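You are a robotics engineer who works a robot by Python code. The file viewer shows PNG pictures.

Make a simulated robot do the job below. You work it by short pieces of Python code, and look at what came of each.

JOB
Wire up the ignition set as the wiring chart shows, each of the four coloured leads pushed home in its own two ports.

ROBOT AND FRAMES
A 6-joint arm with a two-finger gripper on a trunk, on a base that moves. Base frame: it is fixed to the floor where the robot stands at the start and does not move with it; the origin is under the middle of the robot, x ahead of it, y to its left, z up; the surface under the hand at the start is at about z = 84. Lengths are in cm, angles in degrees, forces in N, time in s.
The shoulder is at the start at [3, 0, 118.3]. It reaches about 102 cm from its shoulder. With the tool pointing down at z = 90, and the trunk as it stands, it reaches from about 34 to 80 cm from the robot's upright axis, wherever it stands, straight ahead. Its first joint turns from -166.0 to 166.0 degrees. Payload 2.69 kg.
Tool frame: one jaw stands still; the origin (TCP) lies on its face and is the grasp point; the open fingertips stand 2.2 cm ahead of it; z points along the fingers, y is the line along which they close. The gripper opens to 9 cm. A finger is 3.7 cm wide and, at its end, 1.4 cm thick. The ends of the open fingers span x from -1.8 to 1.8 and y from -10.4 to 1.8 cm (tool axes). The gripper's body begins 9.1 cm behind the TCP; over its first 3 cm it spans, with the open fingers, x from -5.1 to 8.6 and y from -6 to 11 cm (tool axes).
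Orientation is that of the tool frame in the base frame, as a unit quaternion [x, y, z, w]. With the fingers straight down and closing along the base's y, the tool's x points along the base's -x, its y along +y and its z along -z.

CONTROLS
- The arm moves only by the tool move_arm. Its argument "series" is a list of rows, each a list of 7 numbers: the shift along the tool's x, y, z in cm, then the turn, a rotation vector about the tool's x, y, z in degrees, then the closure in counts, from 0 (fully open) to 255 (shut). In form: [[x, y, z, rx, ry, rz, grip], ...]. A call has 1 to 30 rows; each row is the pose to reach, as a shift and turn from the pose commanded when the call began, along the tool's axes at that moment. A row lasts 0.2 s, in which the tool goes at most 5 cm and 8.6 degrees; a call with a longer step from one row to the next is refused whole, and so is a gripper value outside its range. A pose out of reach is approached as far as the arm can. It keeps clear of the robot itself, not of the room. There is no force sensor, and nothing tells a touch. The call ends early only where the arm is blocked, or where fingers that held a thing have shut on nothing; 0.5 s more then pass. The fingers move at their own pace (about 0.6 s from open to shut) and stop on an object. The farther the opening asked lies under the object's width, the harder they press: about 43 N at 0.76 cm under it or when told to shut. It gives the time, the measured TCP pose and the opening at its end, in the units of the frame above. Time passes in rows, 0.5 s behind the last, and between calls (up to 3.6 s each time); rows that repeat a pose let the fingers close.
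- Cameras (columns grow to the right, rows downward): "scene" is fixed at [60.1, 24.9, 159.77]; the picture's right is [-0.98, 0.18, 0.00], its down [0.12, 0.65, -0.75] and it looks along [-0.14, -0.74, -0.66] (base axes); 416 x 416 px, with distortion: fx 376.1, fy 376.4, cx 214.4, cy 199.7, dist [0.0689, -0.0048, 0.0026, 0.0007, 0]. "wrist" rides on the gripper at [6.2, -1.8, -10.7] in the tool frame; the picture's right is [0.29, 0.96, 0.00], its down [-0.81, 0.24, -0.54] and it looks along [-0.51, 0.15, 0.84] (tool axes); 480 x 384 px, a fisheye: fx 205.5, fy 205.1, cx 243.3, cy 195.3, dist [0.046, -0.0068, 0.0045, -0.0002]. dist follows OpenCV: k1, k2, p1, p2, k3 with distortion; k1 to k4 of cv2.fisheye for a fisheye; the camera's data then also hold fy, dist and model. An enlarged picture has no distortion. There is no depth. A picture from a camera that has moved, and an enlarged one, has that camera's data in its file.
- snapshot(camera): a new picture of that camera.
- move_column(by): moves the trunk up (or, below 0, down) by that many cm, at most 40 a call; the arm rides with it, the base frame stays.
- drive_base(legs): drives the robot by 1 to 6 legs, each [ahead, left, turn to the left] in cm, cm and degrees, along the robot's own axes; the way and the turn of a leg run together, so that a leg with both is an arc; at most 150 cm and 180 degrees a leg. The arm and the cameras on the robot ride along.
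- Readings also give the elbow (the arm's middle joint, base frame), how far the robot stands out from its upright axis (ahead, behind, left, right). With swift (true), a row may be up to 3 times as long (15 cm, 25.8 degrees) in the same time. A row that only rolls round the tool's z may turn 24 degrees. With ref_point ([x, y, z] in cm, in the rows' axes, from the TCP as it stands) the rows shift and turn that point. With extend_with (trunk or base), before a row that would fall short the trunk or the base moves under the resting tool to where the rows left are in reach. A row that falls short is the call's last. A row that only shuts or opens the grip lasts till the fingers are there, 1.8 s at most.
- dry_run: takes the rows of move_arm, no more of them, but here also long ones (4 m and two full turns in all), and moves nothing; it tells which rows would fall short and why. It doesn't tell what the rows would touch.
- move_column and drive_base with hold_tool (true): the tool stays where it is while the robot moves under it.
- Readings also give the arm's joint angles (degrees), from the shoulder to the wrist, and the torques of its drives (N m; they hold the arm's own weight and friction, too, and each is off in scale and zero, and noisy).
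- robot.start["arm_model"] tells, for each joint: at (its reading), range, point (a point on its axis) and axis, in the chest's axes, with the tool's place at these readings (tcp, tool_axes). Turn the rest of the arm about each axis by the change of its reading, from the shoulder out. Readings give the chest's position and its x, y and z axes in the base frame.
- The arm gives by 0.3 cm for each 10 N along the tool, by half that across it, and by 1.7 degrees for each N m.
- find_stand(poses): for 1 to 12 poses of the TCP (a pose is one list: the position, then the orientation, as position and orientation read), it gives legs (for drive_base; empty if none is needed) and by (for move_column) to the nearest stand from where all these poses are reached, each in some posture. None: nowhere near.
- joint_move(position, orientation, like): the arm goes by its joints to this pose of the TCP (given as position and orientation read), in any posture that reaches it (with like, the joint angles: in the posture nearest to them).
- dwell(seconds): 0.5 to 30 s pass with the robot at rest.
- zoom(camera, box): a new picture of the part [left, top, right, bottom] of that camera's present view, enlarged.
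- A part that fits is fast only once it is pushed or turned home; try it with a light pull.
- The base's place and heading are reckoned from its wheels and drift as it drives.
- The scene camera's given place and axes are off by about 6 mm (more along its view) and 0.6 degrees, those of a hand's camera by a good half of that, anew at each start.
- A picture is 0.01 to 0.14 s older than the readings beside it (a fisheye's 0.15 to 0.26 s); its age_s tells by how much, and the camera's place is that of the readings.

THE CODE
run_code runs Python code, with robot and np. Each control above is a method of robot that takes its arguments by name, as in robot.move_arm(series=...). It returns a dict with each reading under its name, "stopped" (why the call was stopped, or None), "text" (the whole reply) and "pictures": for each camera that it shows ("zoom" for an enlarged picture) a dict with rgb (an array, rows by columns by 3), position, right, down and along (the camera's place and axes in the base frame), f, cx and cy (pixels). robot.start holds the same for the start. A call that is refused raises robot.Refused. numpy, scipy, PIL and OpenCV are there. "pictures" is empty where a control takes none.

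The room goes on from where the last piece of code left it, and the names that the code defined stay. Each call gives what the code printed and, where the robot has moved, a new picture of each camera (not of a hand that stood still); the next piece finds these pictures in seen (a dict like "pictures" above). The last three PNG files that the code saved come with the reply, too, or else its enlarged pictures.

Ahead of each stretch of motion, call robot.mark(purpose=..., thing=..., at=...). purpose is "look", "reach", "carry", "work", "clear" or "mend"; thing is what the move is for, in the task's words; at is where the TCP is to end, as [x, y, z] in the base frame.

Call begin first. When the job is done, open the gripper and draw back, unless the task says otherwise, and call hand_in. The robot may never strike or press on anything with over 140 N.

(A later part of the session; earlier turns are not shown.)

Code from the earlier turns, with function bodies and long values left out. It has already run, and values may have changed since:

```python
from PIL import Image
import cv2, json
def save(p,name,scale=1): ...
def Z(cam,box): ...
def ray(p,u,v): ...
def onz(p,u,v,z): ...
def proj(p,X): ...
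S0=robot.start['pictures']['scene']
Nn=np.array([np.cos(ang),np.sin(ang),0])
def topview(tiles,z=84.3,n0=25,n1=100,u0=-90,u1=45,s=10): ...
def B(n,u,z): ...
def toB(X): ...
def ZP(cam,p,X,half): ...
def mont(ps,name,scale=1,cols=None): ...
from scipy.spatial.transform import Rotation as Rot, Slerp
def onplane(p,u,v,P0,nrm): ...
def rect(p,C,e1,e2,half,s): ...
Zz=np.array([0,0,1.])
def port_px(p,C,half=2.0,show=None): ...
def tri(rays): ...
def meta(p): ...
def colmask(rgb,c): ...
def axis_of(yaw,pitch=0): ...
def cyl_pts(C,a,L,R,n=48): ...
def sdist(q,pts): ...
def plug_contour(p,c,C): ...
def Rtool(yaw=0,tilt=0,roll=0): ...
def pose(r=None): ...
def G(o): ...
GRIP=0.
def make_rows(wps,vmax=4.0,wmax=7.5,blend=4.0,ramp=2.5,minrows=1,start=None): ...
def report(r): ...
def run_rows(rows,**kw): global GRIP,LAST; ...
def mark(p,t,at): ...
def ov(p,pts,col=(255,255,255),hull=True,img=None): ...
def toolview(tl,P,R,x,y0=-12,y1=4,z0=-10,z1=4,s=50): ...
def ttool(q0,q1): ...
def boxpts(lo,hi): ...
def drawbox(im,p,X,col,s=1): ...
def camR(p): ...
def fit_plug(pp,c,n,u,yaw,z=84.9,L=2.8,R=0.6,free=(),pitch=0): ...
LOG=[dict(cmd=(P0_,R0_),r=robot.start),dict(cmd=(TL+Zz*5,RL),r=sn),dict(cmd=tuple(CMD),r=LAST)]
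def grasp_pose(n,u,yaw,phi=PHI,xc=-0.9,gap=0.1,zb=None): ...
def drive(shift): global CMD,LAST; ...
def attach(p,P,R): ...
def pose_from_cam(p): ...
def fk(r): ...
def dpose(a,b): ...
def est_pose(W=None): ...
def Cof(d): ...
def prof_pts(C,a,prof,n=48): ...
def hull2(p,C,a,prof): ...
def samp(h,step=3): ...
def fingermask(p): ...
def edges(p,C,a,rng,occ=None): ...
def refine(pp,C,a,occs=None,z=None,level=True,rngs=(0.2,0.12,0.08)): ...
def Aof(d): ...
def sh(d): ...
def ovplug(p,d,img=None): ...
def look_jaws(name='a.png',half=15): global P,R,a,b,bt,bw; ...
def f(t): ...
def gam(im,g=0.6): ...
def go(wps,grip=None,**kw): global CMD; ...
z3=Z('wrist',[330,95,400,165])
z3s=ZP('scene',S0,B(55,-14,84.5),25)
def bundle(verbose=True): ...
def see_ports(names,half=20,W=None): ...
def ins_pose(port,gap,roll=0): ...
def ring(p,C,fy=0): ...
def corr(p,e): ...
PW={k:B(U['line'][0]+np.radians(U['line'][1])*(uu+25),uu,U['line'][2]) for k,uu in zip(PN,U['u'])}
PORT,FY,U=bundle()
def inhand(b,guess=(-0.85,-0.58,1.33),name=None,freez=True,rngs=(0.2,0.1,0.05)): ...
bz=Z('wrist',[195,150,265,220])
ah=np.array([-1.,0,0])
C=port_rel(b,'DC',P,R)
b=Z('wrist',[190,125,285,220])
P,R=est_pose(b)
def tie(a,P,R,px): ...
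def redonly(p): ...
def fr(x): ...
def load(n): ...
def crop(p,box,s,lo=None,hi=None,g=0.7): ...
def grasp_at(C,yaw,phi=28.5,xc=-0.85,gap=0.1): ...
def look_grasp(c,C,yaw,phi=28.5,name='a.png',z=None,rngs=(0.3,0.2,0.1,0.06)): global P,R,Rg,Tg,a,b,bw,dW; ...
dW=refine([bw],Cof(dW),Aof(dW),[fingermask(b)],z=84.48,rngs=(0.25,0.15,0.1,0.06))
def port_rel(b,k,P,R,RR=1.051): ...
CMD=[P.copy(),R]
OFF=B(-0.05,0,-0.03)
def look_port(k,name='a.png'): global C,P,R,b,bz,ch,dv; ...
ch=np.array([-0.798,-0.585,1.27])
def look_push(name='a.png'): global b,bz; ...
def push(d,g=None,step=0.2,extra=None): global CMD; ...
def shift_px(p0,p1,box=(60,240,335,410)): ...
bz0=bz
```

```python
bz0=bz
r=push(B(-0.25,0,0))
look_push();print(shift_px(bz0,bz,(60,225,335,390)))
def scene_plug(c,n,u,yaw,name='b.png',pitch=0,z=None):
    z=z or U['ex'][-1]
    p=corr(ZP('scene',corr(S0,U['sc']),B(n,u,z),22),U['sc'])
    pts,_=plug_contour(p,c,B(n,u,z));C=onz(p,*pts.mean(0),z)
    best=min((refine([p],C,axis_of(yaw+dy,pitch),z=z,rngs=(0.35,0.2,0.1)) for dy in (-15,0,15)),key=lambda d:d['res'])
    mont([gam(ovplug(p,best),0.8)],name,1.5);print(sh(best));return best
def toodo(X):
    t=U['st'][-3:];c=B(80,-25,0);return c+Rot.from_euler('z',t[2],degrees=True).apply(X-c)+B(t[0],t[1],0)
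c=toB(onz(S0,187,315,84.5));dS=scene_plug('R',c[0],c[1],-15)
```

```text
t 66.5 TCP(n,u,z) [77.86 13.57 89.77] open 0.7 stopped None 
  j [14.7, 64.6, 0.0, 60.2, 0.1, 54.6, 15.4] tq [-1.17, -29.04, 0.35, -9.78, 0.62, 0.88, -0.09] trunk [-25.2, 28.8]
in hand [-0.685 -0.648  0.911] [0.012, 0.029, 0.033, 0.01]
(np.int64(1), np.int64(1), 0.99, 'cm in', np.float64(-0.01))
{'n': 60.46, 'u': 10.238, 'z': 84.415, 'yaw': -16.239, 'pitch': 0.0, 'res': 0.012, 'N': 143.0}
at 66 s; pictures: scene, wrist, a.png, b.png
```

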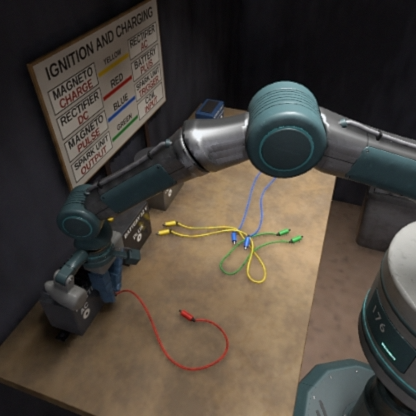

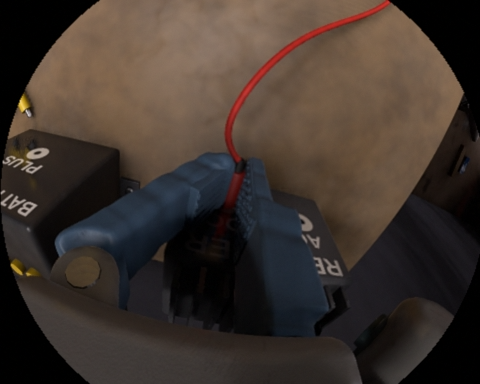

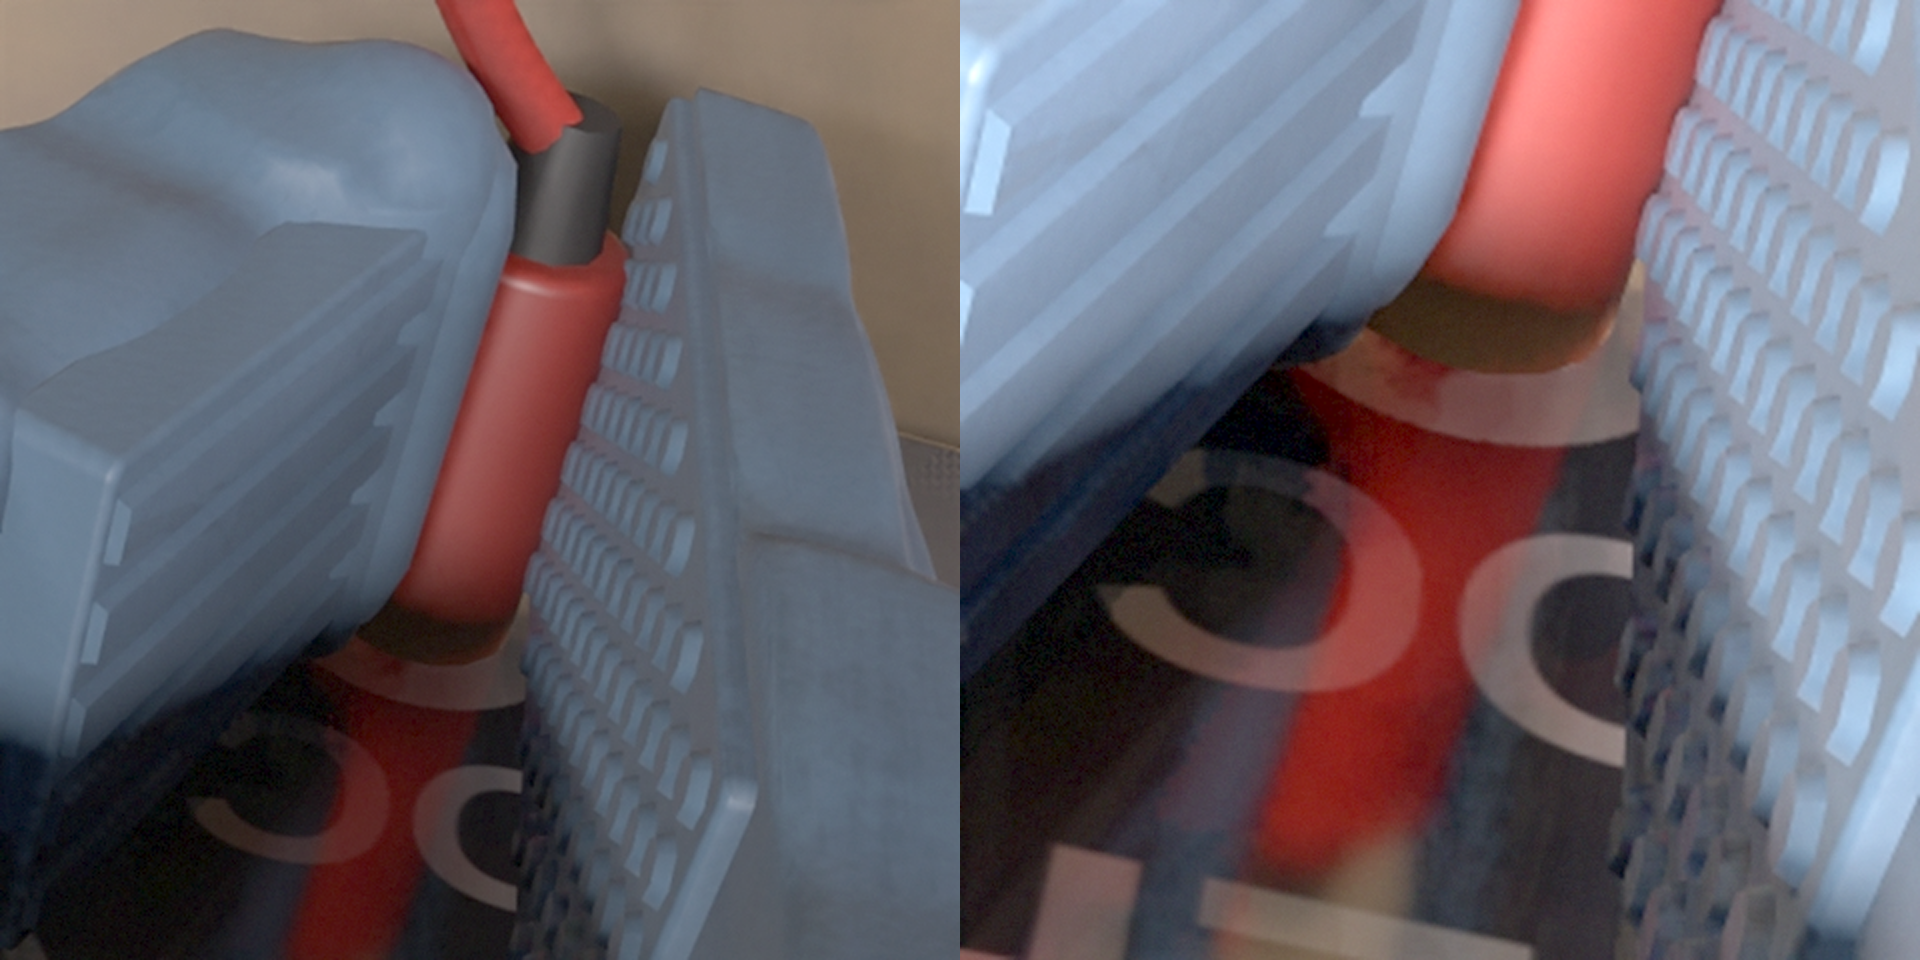

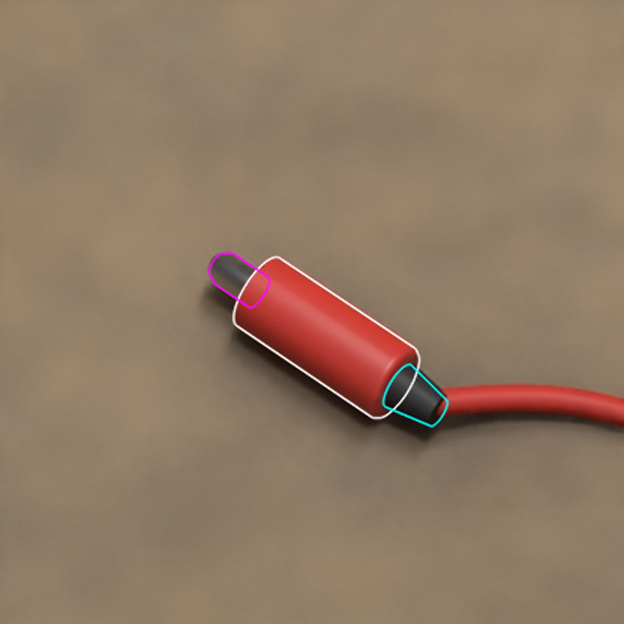

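```python
def grasp_at(C,yaw,phi=22,xc=-0.8,gap=0.07):
    R=Rtool(yaw,0,phi);f=np.radians(phi)
    zc=(1.385-(0.585+gap)*np.sin(f))/np.cos(f)
    return C-R.apply([xc,-0.585-gap,zc]),R
def go(wps,grip=None,first=None,**kw):
    global CMD,GRIP
    pre=[]
    if first is not None: pre=[[0,0,0,0,0,0,float(round(first))]];GRIP=float(round(first))
    rows=pre+make_rows(wps,start=tuple(CMD),**kw)
    for g in ([] if grip is None else np.atleast_1d(grip)): rows.append(rows[-1][:6]+[float(round(g))])
    assert len(rows)<=30,len(rows)
    r=run_rows(rows);P,R=pose(r)
    CMD=[np.array(wps[-1][0],float),wps[-1][1]]
    LOG.append(dict(cmd=tuple(CMD),r=r))
    print('  rows',len(rows),'err',dpose((P,R),CMD))
    if r['stopped']: CMD=[P,R];raise RuntimeError(r['stopped'])
    return r
GO=round(G(1.5))
Cp=toodo(Cof(dS));Cp[2]=84.53;yaw=dS['yaw']+U['st'][-1]
Tg,Rg=grasp_at(Cp,yaw)
mark('reach','second plug of the red lead',Tg)
r=go([(CMD[0]+B(-0.1,0.3,1.5),CMD[1],GO),(CMD[0]+B(-2,0.3,3.6),CMD[1],GO),(Tg+Zz*4,Rg,GO),(Tg+Zz*1.1,Rg,GO)],first=GO,vmax=2.6,blend=2,ramp=4)
look_grasp('R',Cp,yaw,22,rngs=(0.45,0.3,0.2,0.1,0.06))
mont([gam(ZP('scene',S0,PW['DC']-Nn*1.5,20)['rgb'],0.8)],'b.png',1.5)
```

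```text
t 69.8 TCP(n,u,z) [59.66 10.61 86.93] open 1.47 stopped None 
  j [20.9, 47.1, 0.0, 112.5, 63.1, 22.2, -33.9] tq [0.82, -23.28, 0.4, -7.82, 0.27, 0.15, -0.03] trunk [-25.2, 28.8]
  rows 14 err [-0.1  -0.13 -0.08 -0.15  0.16  0.02]
{'n': 60.761, 'u': 10.237, 'z': 84.247, 'yaw': -16.933, 'pitch': 0.0, 'res': 0.004, 'N': 96.0} TCP [59.72 10.66 86.96] to go [ 0.32 -0.05 -1.33  0.11 -0.15 -0.58]
at 70 s; pictures: scene, wrist, a.png, b.png
```

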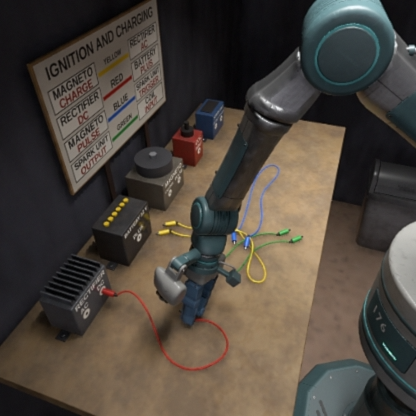

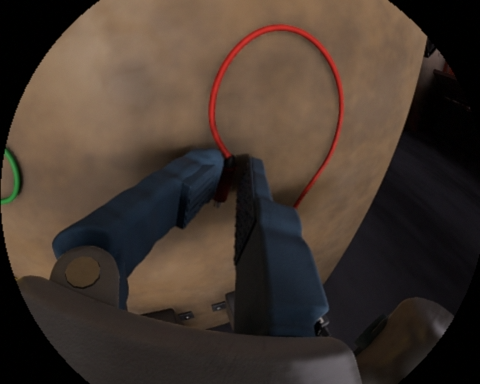

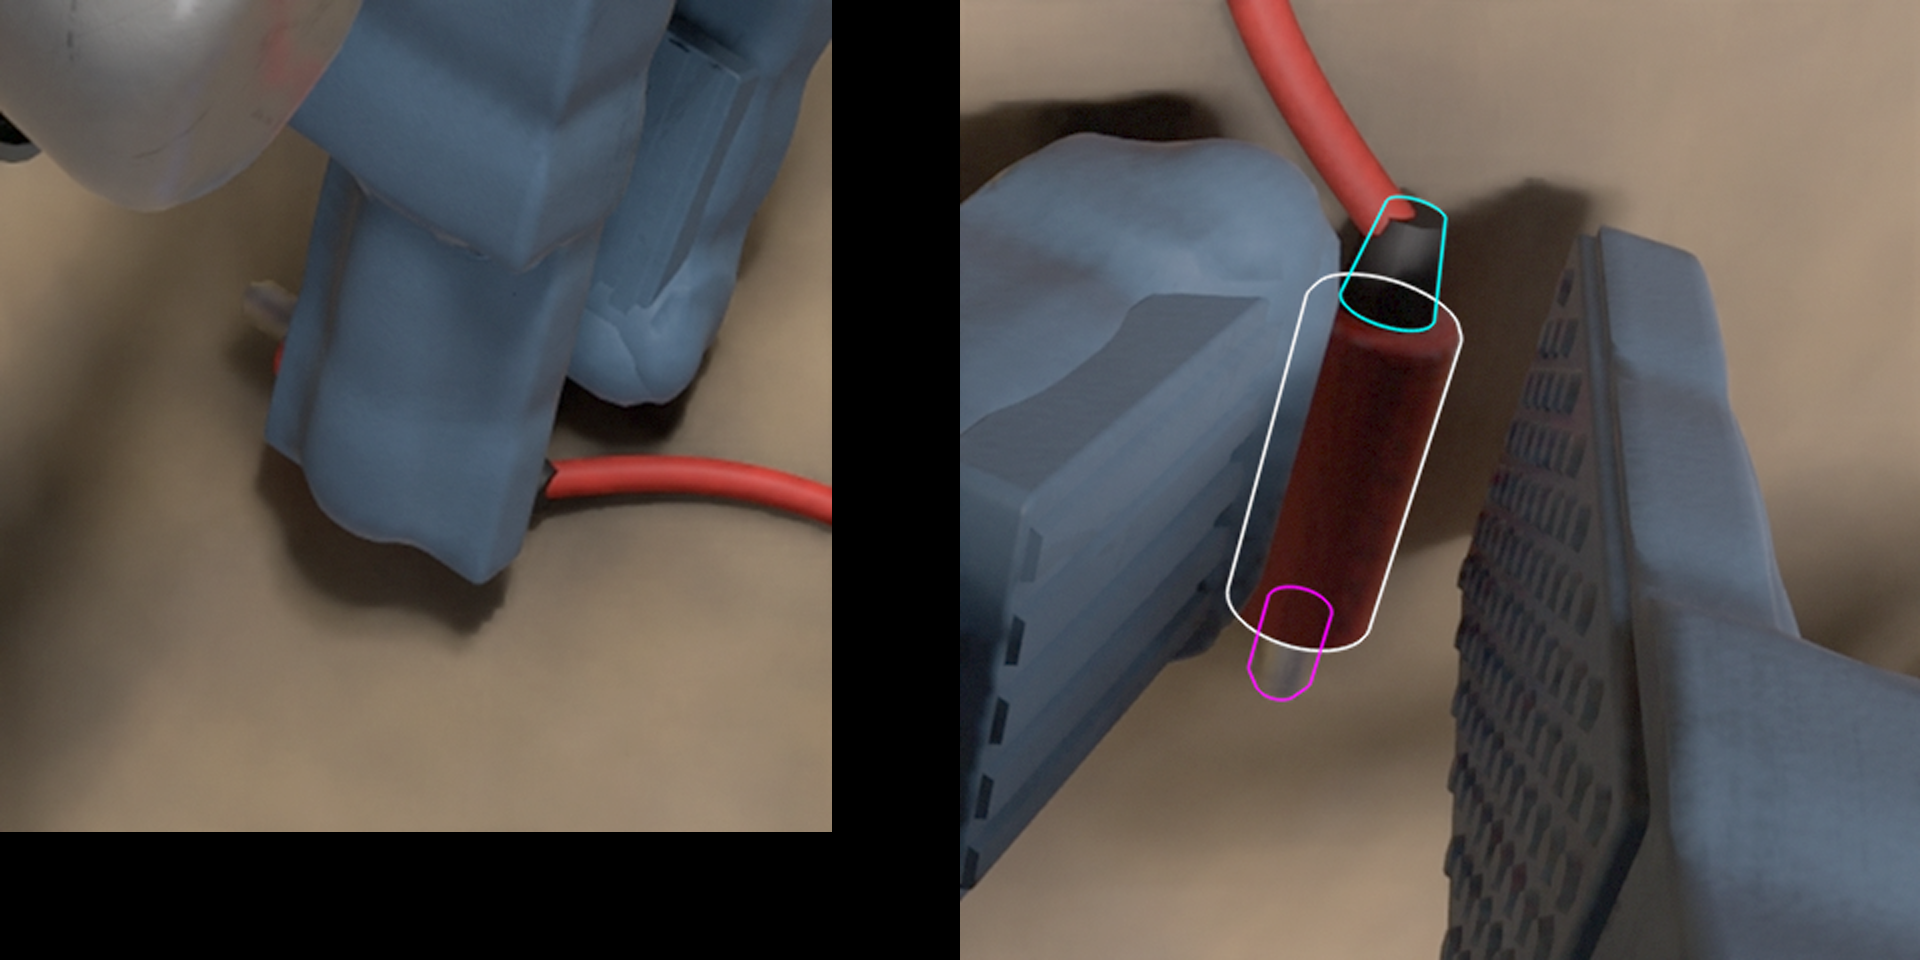

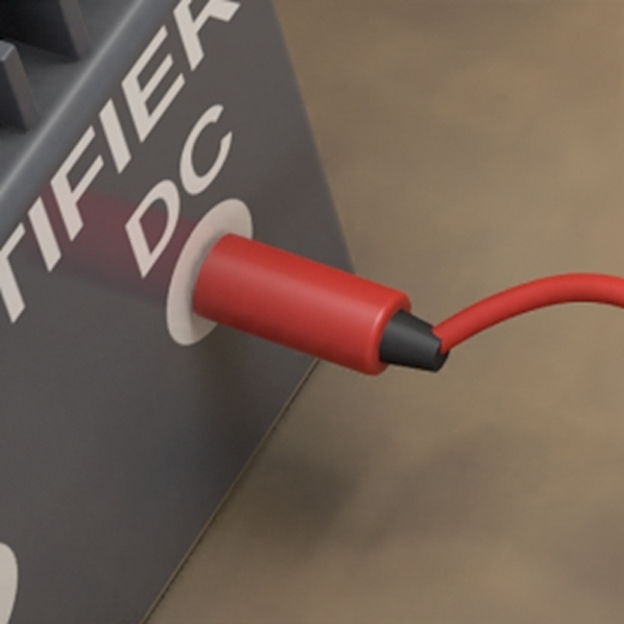

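```python
def plan_grasp(phi=22):
    global Tg,Rg
    c1=R.inv().apply(Cof(dW)-P);c2=inhand(b,c1);print('outline',c1.round(2))
    c=c2*0.6+c1*0.4 if abs(c1[2]-c2[2])<0.5 else c1
    Tg,Rg=grasp_at(P+R.apply(c),dW['yaw'],phi);print('plug',toB(P+R.apply(c)).round(2),'to go',dpose((Tg,Rg),(P,R)))
def do_grasp(press=0.25,g=0.42):
    global ch
    Rn=Rg*R.inv()*CMD[1];E=CMD[0]+Tg-P
    go([(E+Zz*0.55,Rn,GRIP),(E-Zz*press,Rn,GRIP)],vmax=1.0,blend=0.2,grip=[G(1.05),G(1.05),G(g)])
    look_jaws(half=22);ch=inhand(b,(-0.8,-0.585,1.27));print('h',-R.apply(ch)[2])
plan_grasp();do_grasp()
```

```text
in hand [-1.175 -1.118  2.536] [0.002, 0.006, 0.008, 0.015]
outline [-1.12 -1.11  2.47]
plug [60.79 10.24 84.21] to go [ 0.35 -0.05 -1.36  0.11 -0.15 -0.58]
t 71.9 TCP(n,u,z) [60.05 10.57 86.  ] open 0.86 stopped None 
  j [21.1, 48.7, 0.0, 111.6, 65.4, 21.8, -35.9] tq [-0.6, -17.29, -0.15, -6.34, 0.48, -0.52, -0.22] trunk [-25.2, 28.8]
  rows 7 err [-0.06 -0.12  0.6   0.04  0.12 -0.05]
in hand [-0.907 -0.564  1.409] [0.005, 0.003, 0.01, 0.012]
h 1.5177887671921346
at 72 s; pictures: scene, wrist, a.png
```

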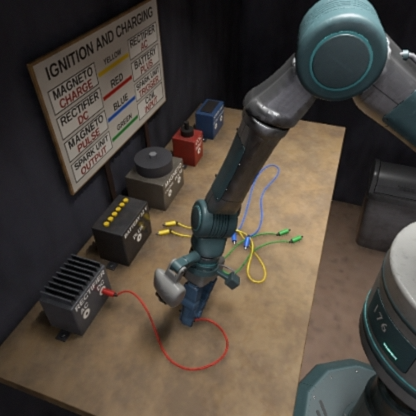

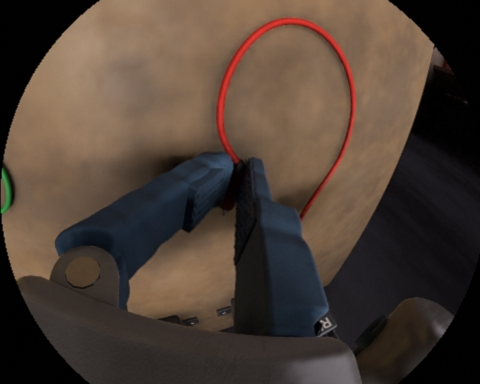

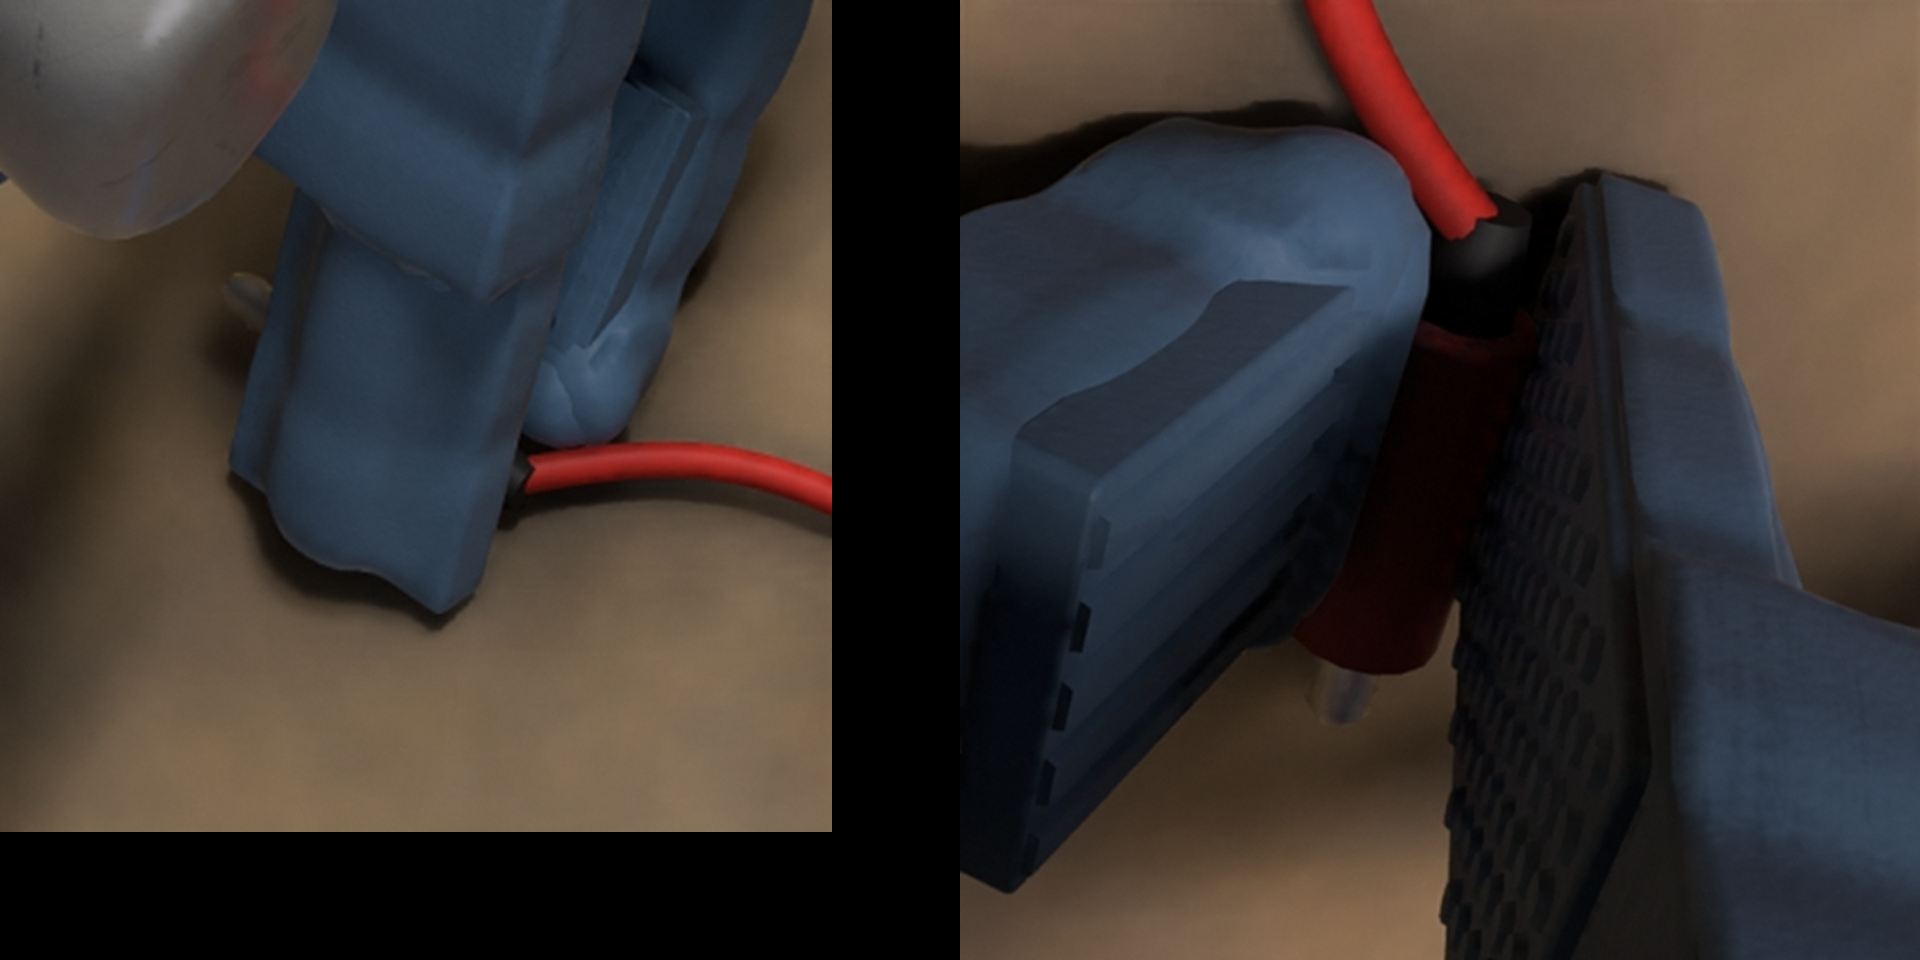

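```python
PORT,FY,U=bundle(False);dP=B(80.03,12.89,88.38)-PORT['DC']
PORT={k:v+dP for k,v in PORT.items()}
def carry(k,thing,via=(),gap=0.8,roll=0,lift=2.5,**kw):
    global ch
    Ti,Ri=ins_pose(k,gap,roll);mark('carry',thing,ins_pose(k,-0.9,roll)[0])
    kw.setdefault('vmax',2.6)
    go([(CMD[0]+Zz*lift,CMD[1],GRIP)]+[(p,q or Ri,GRIP) for p,q in via]+[(Ti-OFF-Nn*2.2+Zz*0.3,Ri,GRIP),(Ti-OFF,Ri,GRIP)],blend=2,ramp=4,**kw)
    look_port(k);ch=inhand(b,ch);upd()
def upd():
    global dv
    dv=C-P-R.apply(ch+2.32*ah);print('port - pin tip',toB(dv).round(2))
ch=np.array([-0.85,-0.575,1.3])
carry('PLUS','second plug of the red lead')
```

```text
t 74.7 TCP(n,u,z) [75.96 -3.51 89.84] open 0.86 stopped None 
  j [28.3, 58.6, 0.0, 73.5, 0.1, 47.6, 2.0] tq [0.78, -28.62, 0.08, -9.9, -0.02, -0.15, 0.02] trunk [-25.2, 28.8]
  rows 13 err [-0.13  0.02  0.13  0.03 -0.11 -0.02]
in hand [-0.855 -0.594  1.302] [0.004, 0.024, 0.005, 0.009]
PLUS ring [0.    0.    1.054 1.049] 0.0038 centre [80.2  -3.97 88.54]
TCP [75.98 -3.54 89.81] port - pin tip [1.05 0.15 0.02]
in hand [-0.855 -0.594  1.302] [0.004, 0.024, 0.005, 0.009]
port - pin tip [1.05 0.17 0.02]
at 75 s; pictures: scene, wrist, a.png
```

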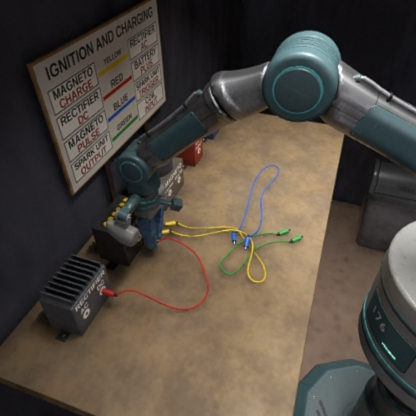

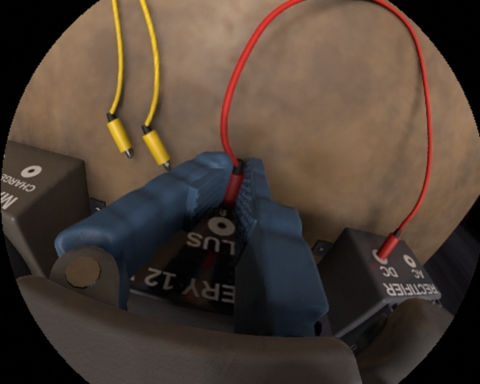

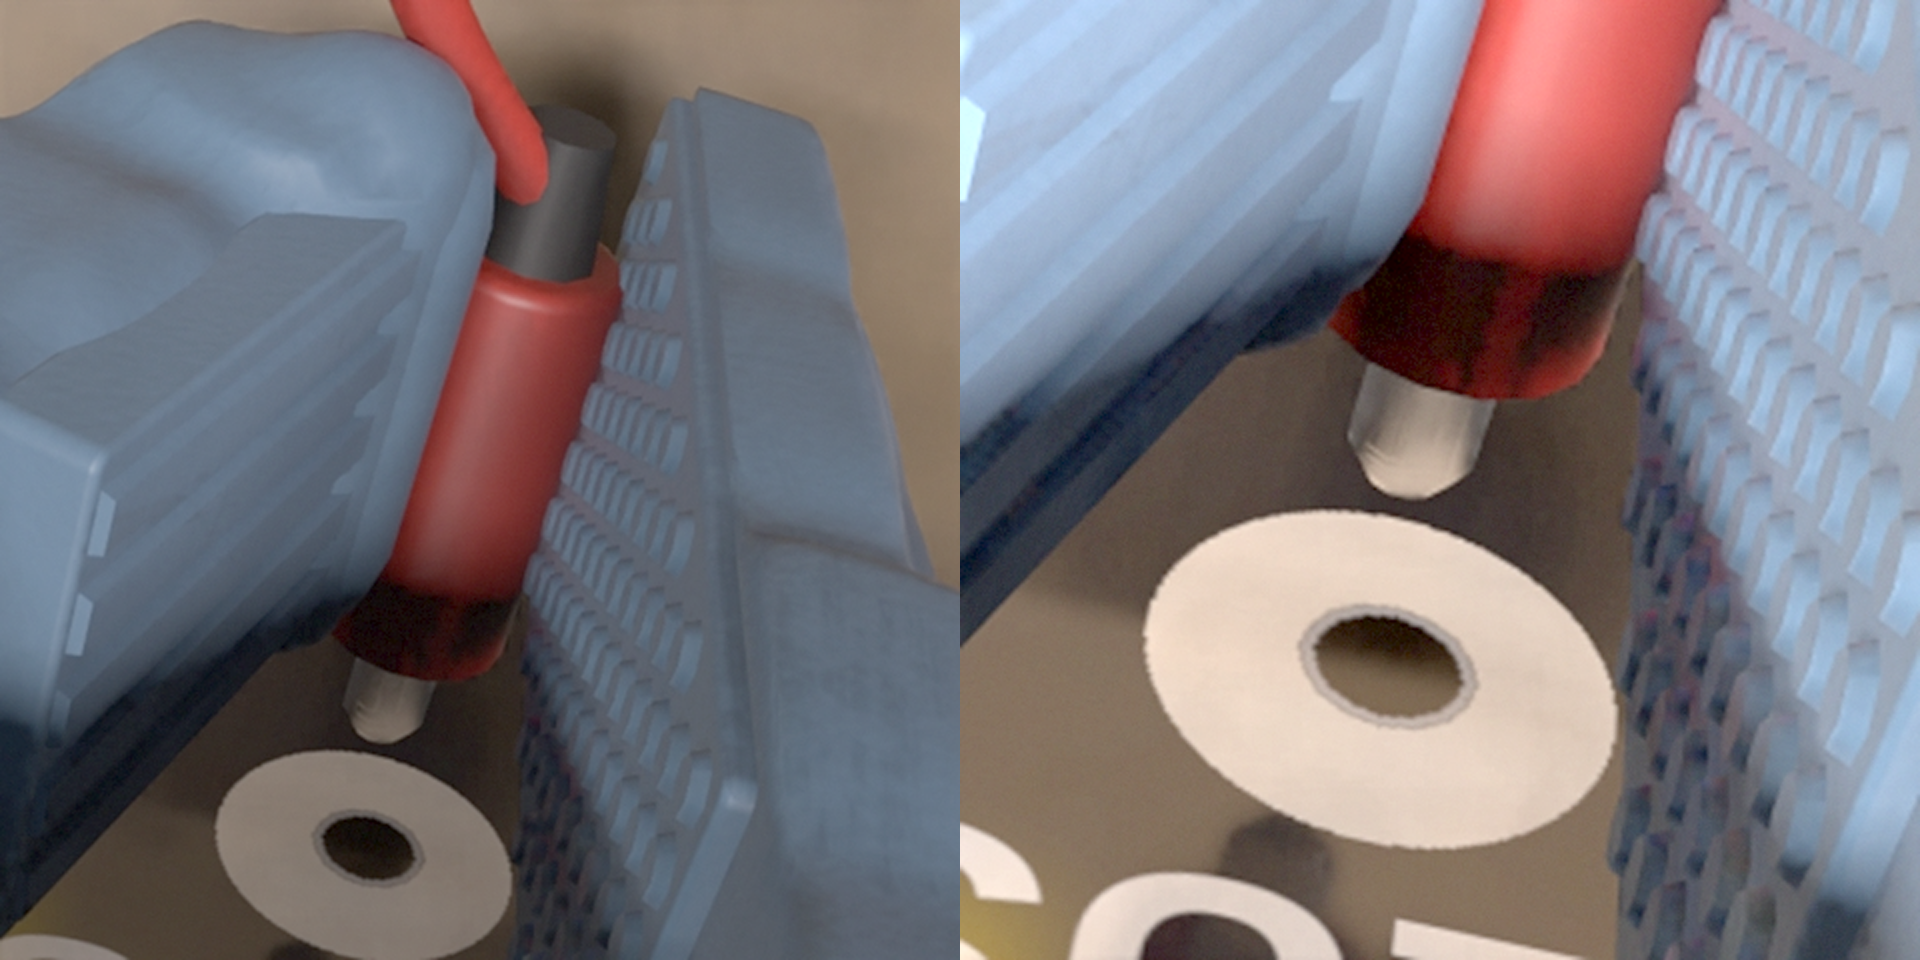

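```python
def to_mouth(k,gap=0.3):
    e=dv-axis_of(FY)*gap+Zz*0.045
    go([(CMD[0]+e,CMD[1],GRIP)],vmax=0.6,minrows=2);look_port(k)
    e=toB(dv);return abs(e[1])<0.06 and abs(e[2]+0.045)<0.07 and abs(e[0]-gap)<0.15
def press_home(thing,over=1.38):
    global CMD
    ax=axis_of(FY);gap=dv@ax;lat=dv-ax*gap+Zz*0.045
    mark('work',thing,P+ax*(gap+0.95))
    n=int(np.ceil((gap+over)/0.2));rows=[]
    for i in range(n):
        s_=(gap+over)*(i+1)/n
        rows.append([*map(float,CMD[1].inv().apply(ax*s_+lat*0.7)),0,0,0,255. if s_>gap+0.75 else GRIP])
    r=run_rows(rows);CMD=[CMD[0]+ax*(gap+over)+lat*0.7,CMD[1]]
    if r['stopped']: CMD=list(pose(r))
    look_push()
W5=seen['wrist']
ok=to_mouth('PLUS');mont([crop(bz,(0,0,480,480),1,g=0.6)],'b.png',1.5)
if ok: press_home('second plug of the red lead')
```

```text
t 75.9 TCP(n,u,z) [76.89 -3.54 89.74] open 0.86 stopped None 
  j [28.2, 59.6, 0.0, 71.3, 0.0, 48.7, 2.3] tq [-0.64, -29.15, 0.31, -11.03, 0.34, -0.4, -0.08] trunk [-25.2, 28.8]
  rows 3 err [ 0.06 -0.19 -0.04 -0.08 -0.14 -0.16]
in hand [-0.931 -0.59   1.452] [0.008, 0.012, 0.009, 0.019]
PLUS ring [-0.105  0.027  1.097  1.111] 0.0847 centre [78.71 -4.05 89.  ]
TCP [76.85 -3.54 89.72] port - pin tip [-1.32  0.1   0.57]
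at 76 s; pictures: scene, wrist, a.png, b.png
```

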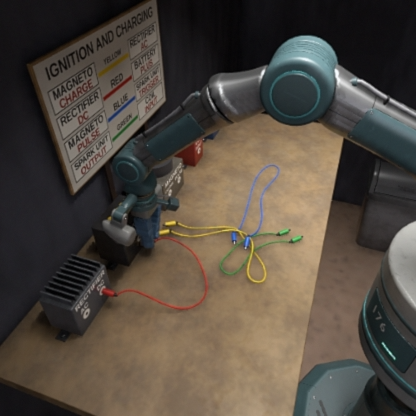

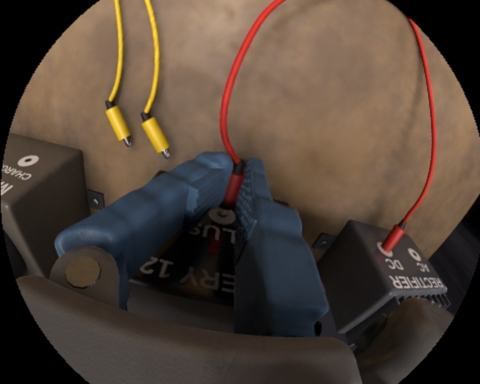

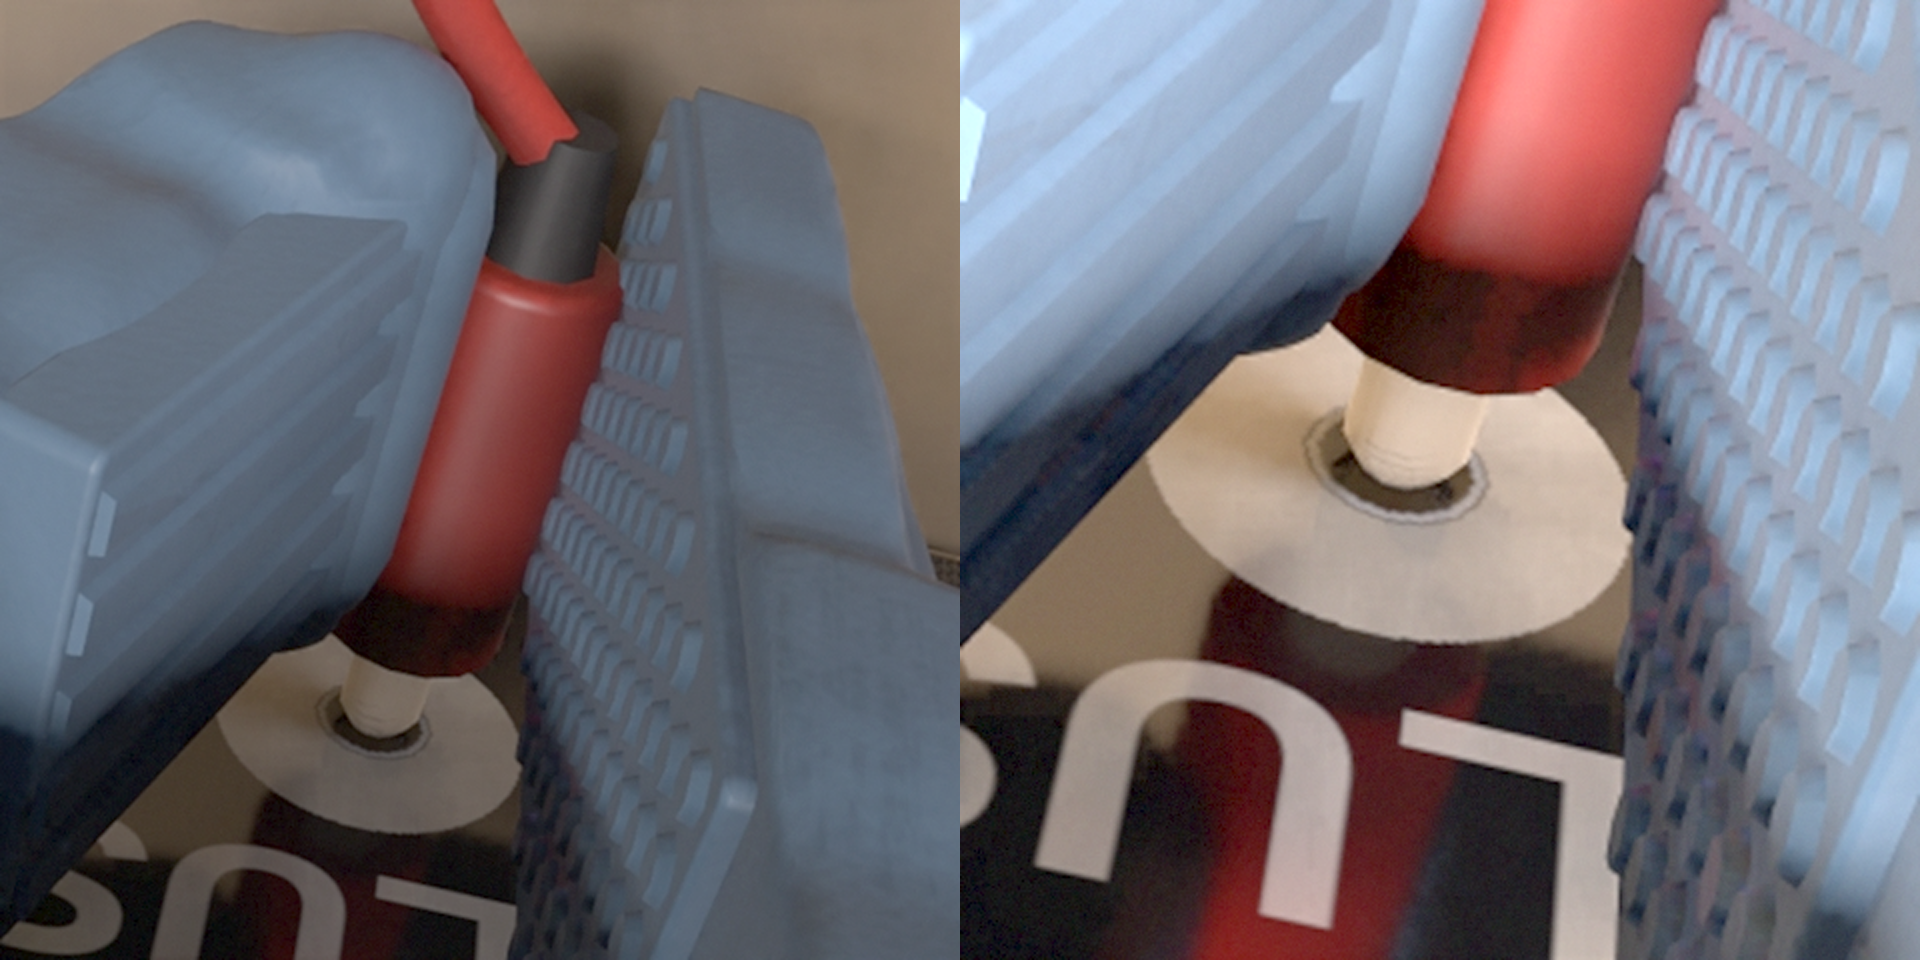

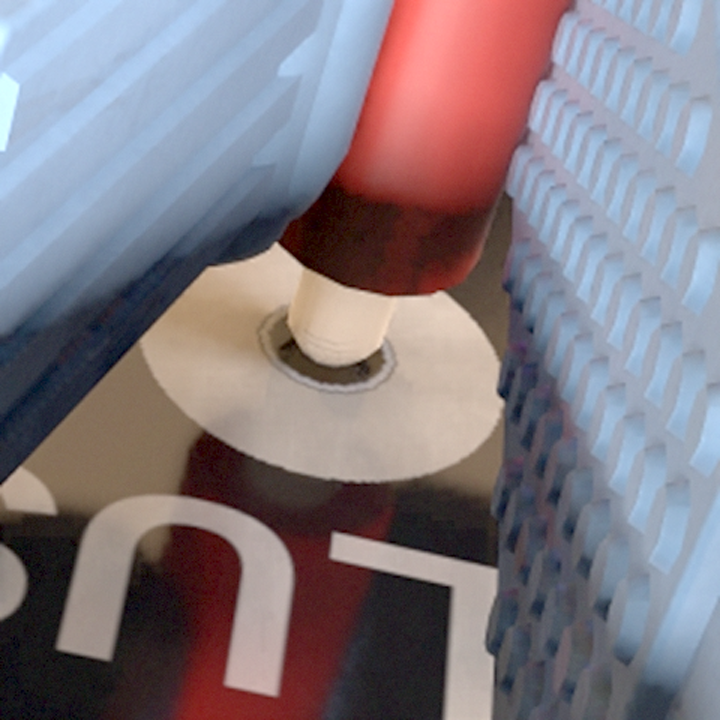

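```python
dv=B(0.0,-0.03,-0.045-0.08)
press_home('second plug of the red lead',over=1.35)
```

```text
t 77.6 TCP(n,u,z) [77.82 -3.53 89.8 ] open 0.86 stopped None 
  j [28.3, 61.4, 0.0, 67.4, 0.0, 51.1, 2.3] tq [-0.51, -29.77, 0.56, -14.64, 0.3, -2.8, -0.06] trunk [-25.2, 28.8]
in hand [-1.269 -0.455  2.144] [0.003, 0.03, 0.013, 0.014]
at 78 s; pictures: scene, wrist, a.png
```

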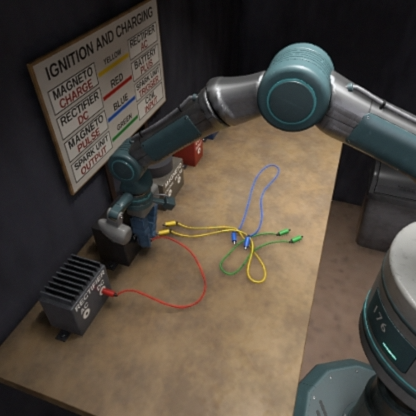

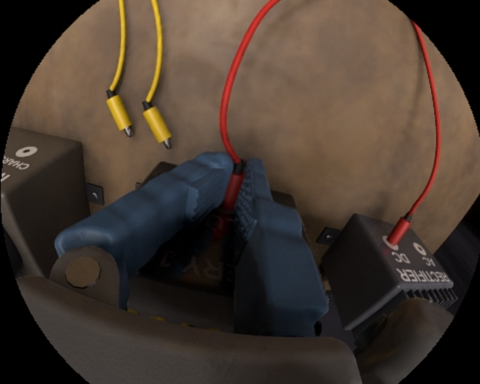

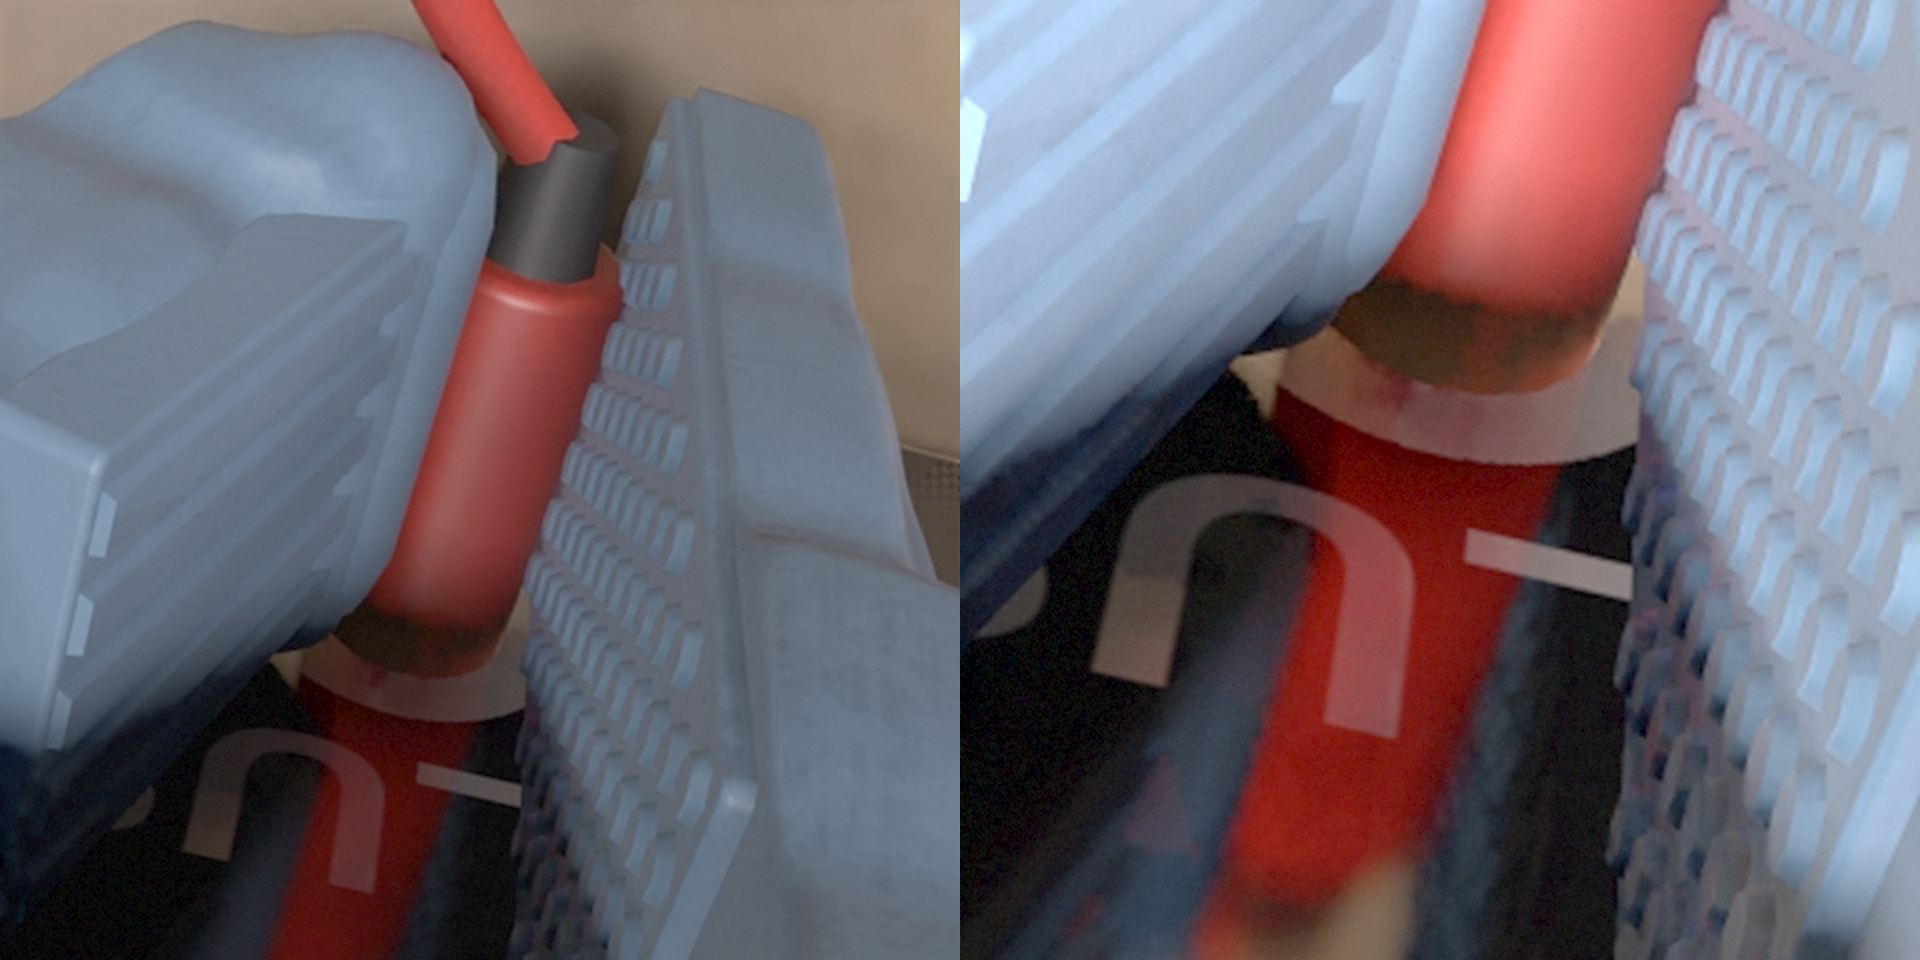

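```python
def pull(d):
    bz0=bz;push(-axis_of(FY)*d,step=0.3);look_push();print(shift_px(bz0,bz,(60,225,335,390)))
pull(0.52)
def sz(n,u,z,half): return corr(ZP('scene',corr(S0,U['sc']),B(n,u,z),half),U['sc'])
def towld(p,s):
    t=U['st'][3*s-3:3*s];c=B(80,-25,0);Q=Rot.from_euler('z',t[2],degrees=True).inv();q=corr(p,U['mt'])
    q['position']=c+Q.apply(q['position']-c-B(t[0],t[1],0))
    for k in ('right','down','along'): q[k]=Q.apply(q[k])
    return q
hs=sz(55,-14,84.5,25);hw=towld(z3,1)
X,e=tri([ray(corr(z3s,U['sc']),(1093-720)/1.5,(1000-720)/1.5),ray(hw,271/1.5,(1097-720)/1.5)]);print(toB(X),e)
dBb=refine([hs,hw],X,axis_of(75,-20),level=False,rngs=(0.25,0.15,0.1));print(sh(dBb))
tl=[sz(n,u,84.3,36) for n in (44,58,72) for u in (2,-14,-32)]
im=topview(tl,84.0,35,82,-36,6,22)
mont([ovplug(hs,dBb),ovplug(hw,dBb)],'b.png',1.8);Image.fromarray(im).save('c.png')
```

```text
t 78.2 TCP(n,u,z) [77.81 -3.53 89.78] open 0.86 stopped None 
  j [28.3, 60.9, 0.0, 68.5, 0.0, 50.1, 2.2] tq [1.01, -28.06, -0.13, -10.74, 0.29, -0.37, -0.03] trunk [-25.2, 28.8]
in hand [-1.259 -0.463  2.121] [0.003, 0.028, 0.014, 0.01]
(np.int64(0), np.int64(1), 0.99, 'cm in', np.float64(-0.01))
[ 53.73762024 -14.83937203  84.88358078] [0.025, 0.025]
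{'n': 53.712, 'u': -15.077, 'z': 84.746, 'yaw': 88.498, 'pitch': -12.56, 'res': 0.032, 'N': 136.0}
at 78 s; pictures: scene, wrist, a.png, b.png, c.png
```

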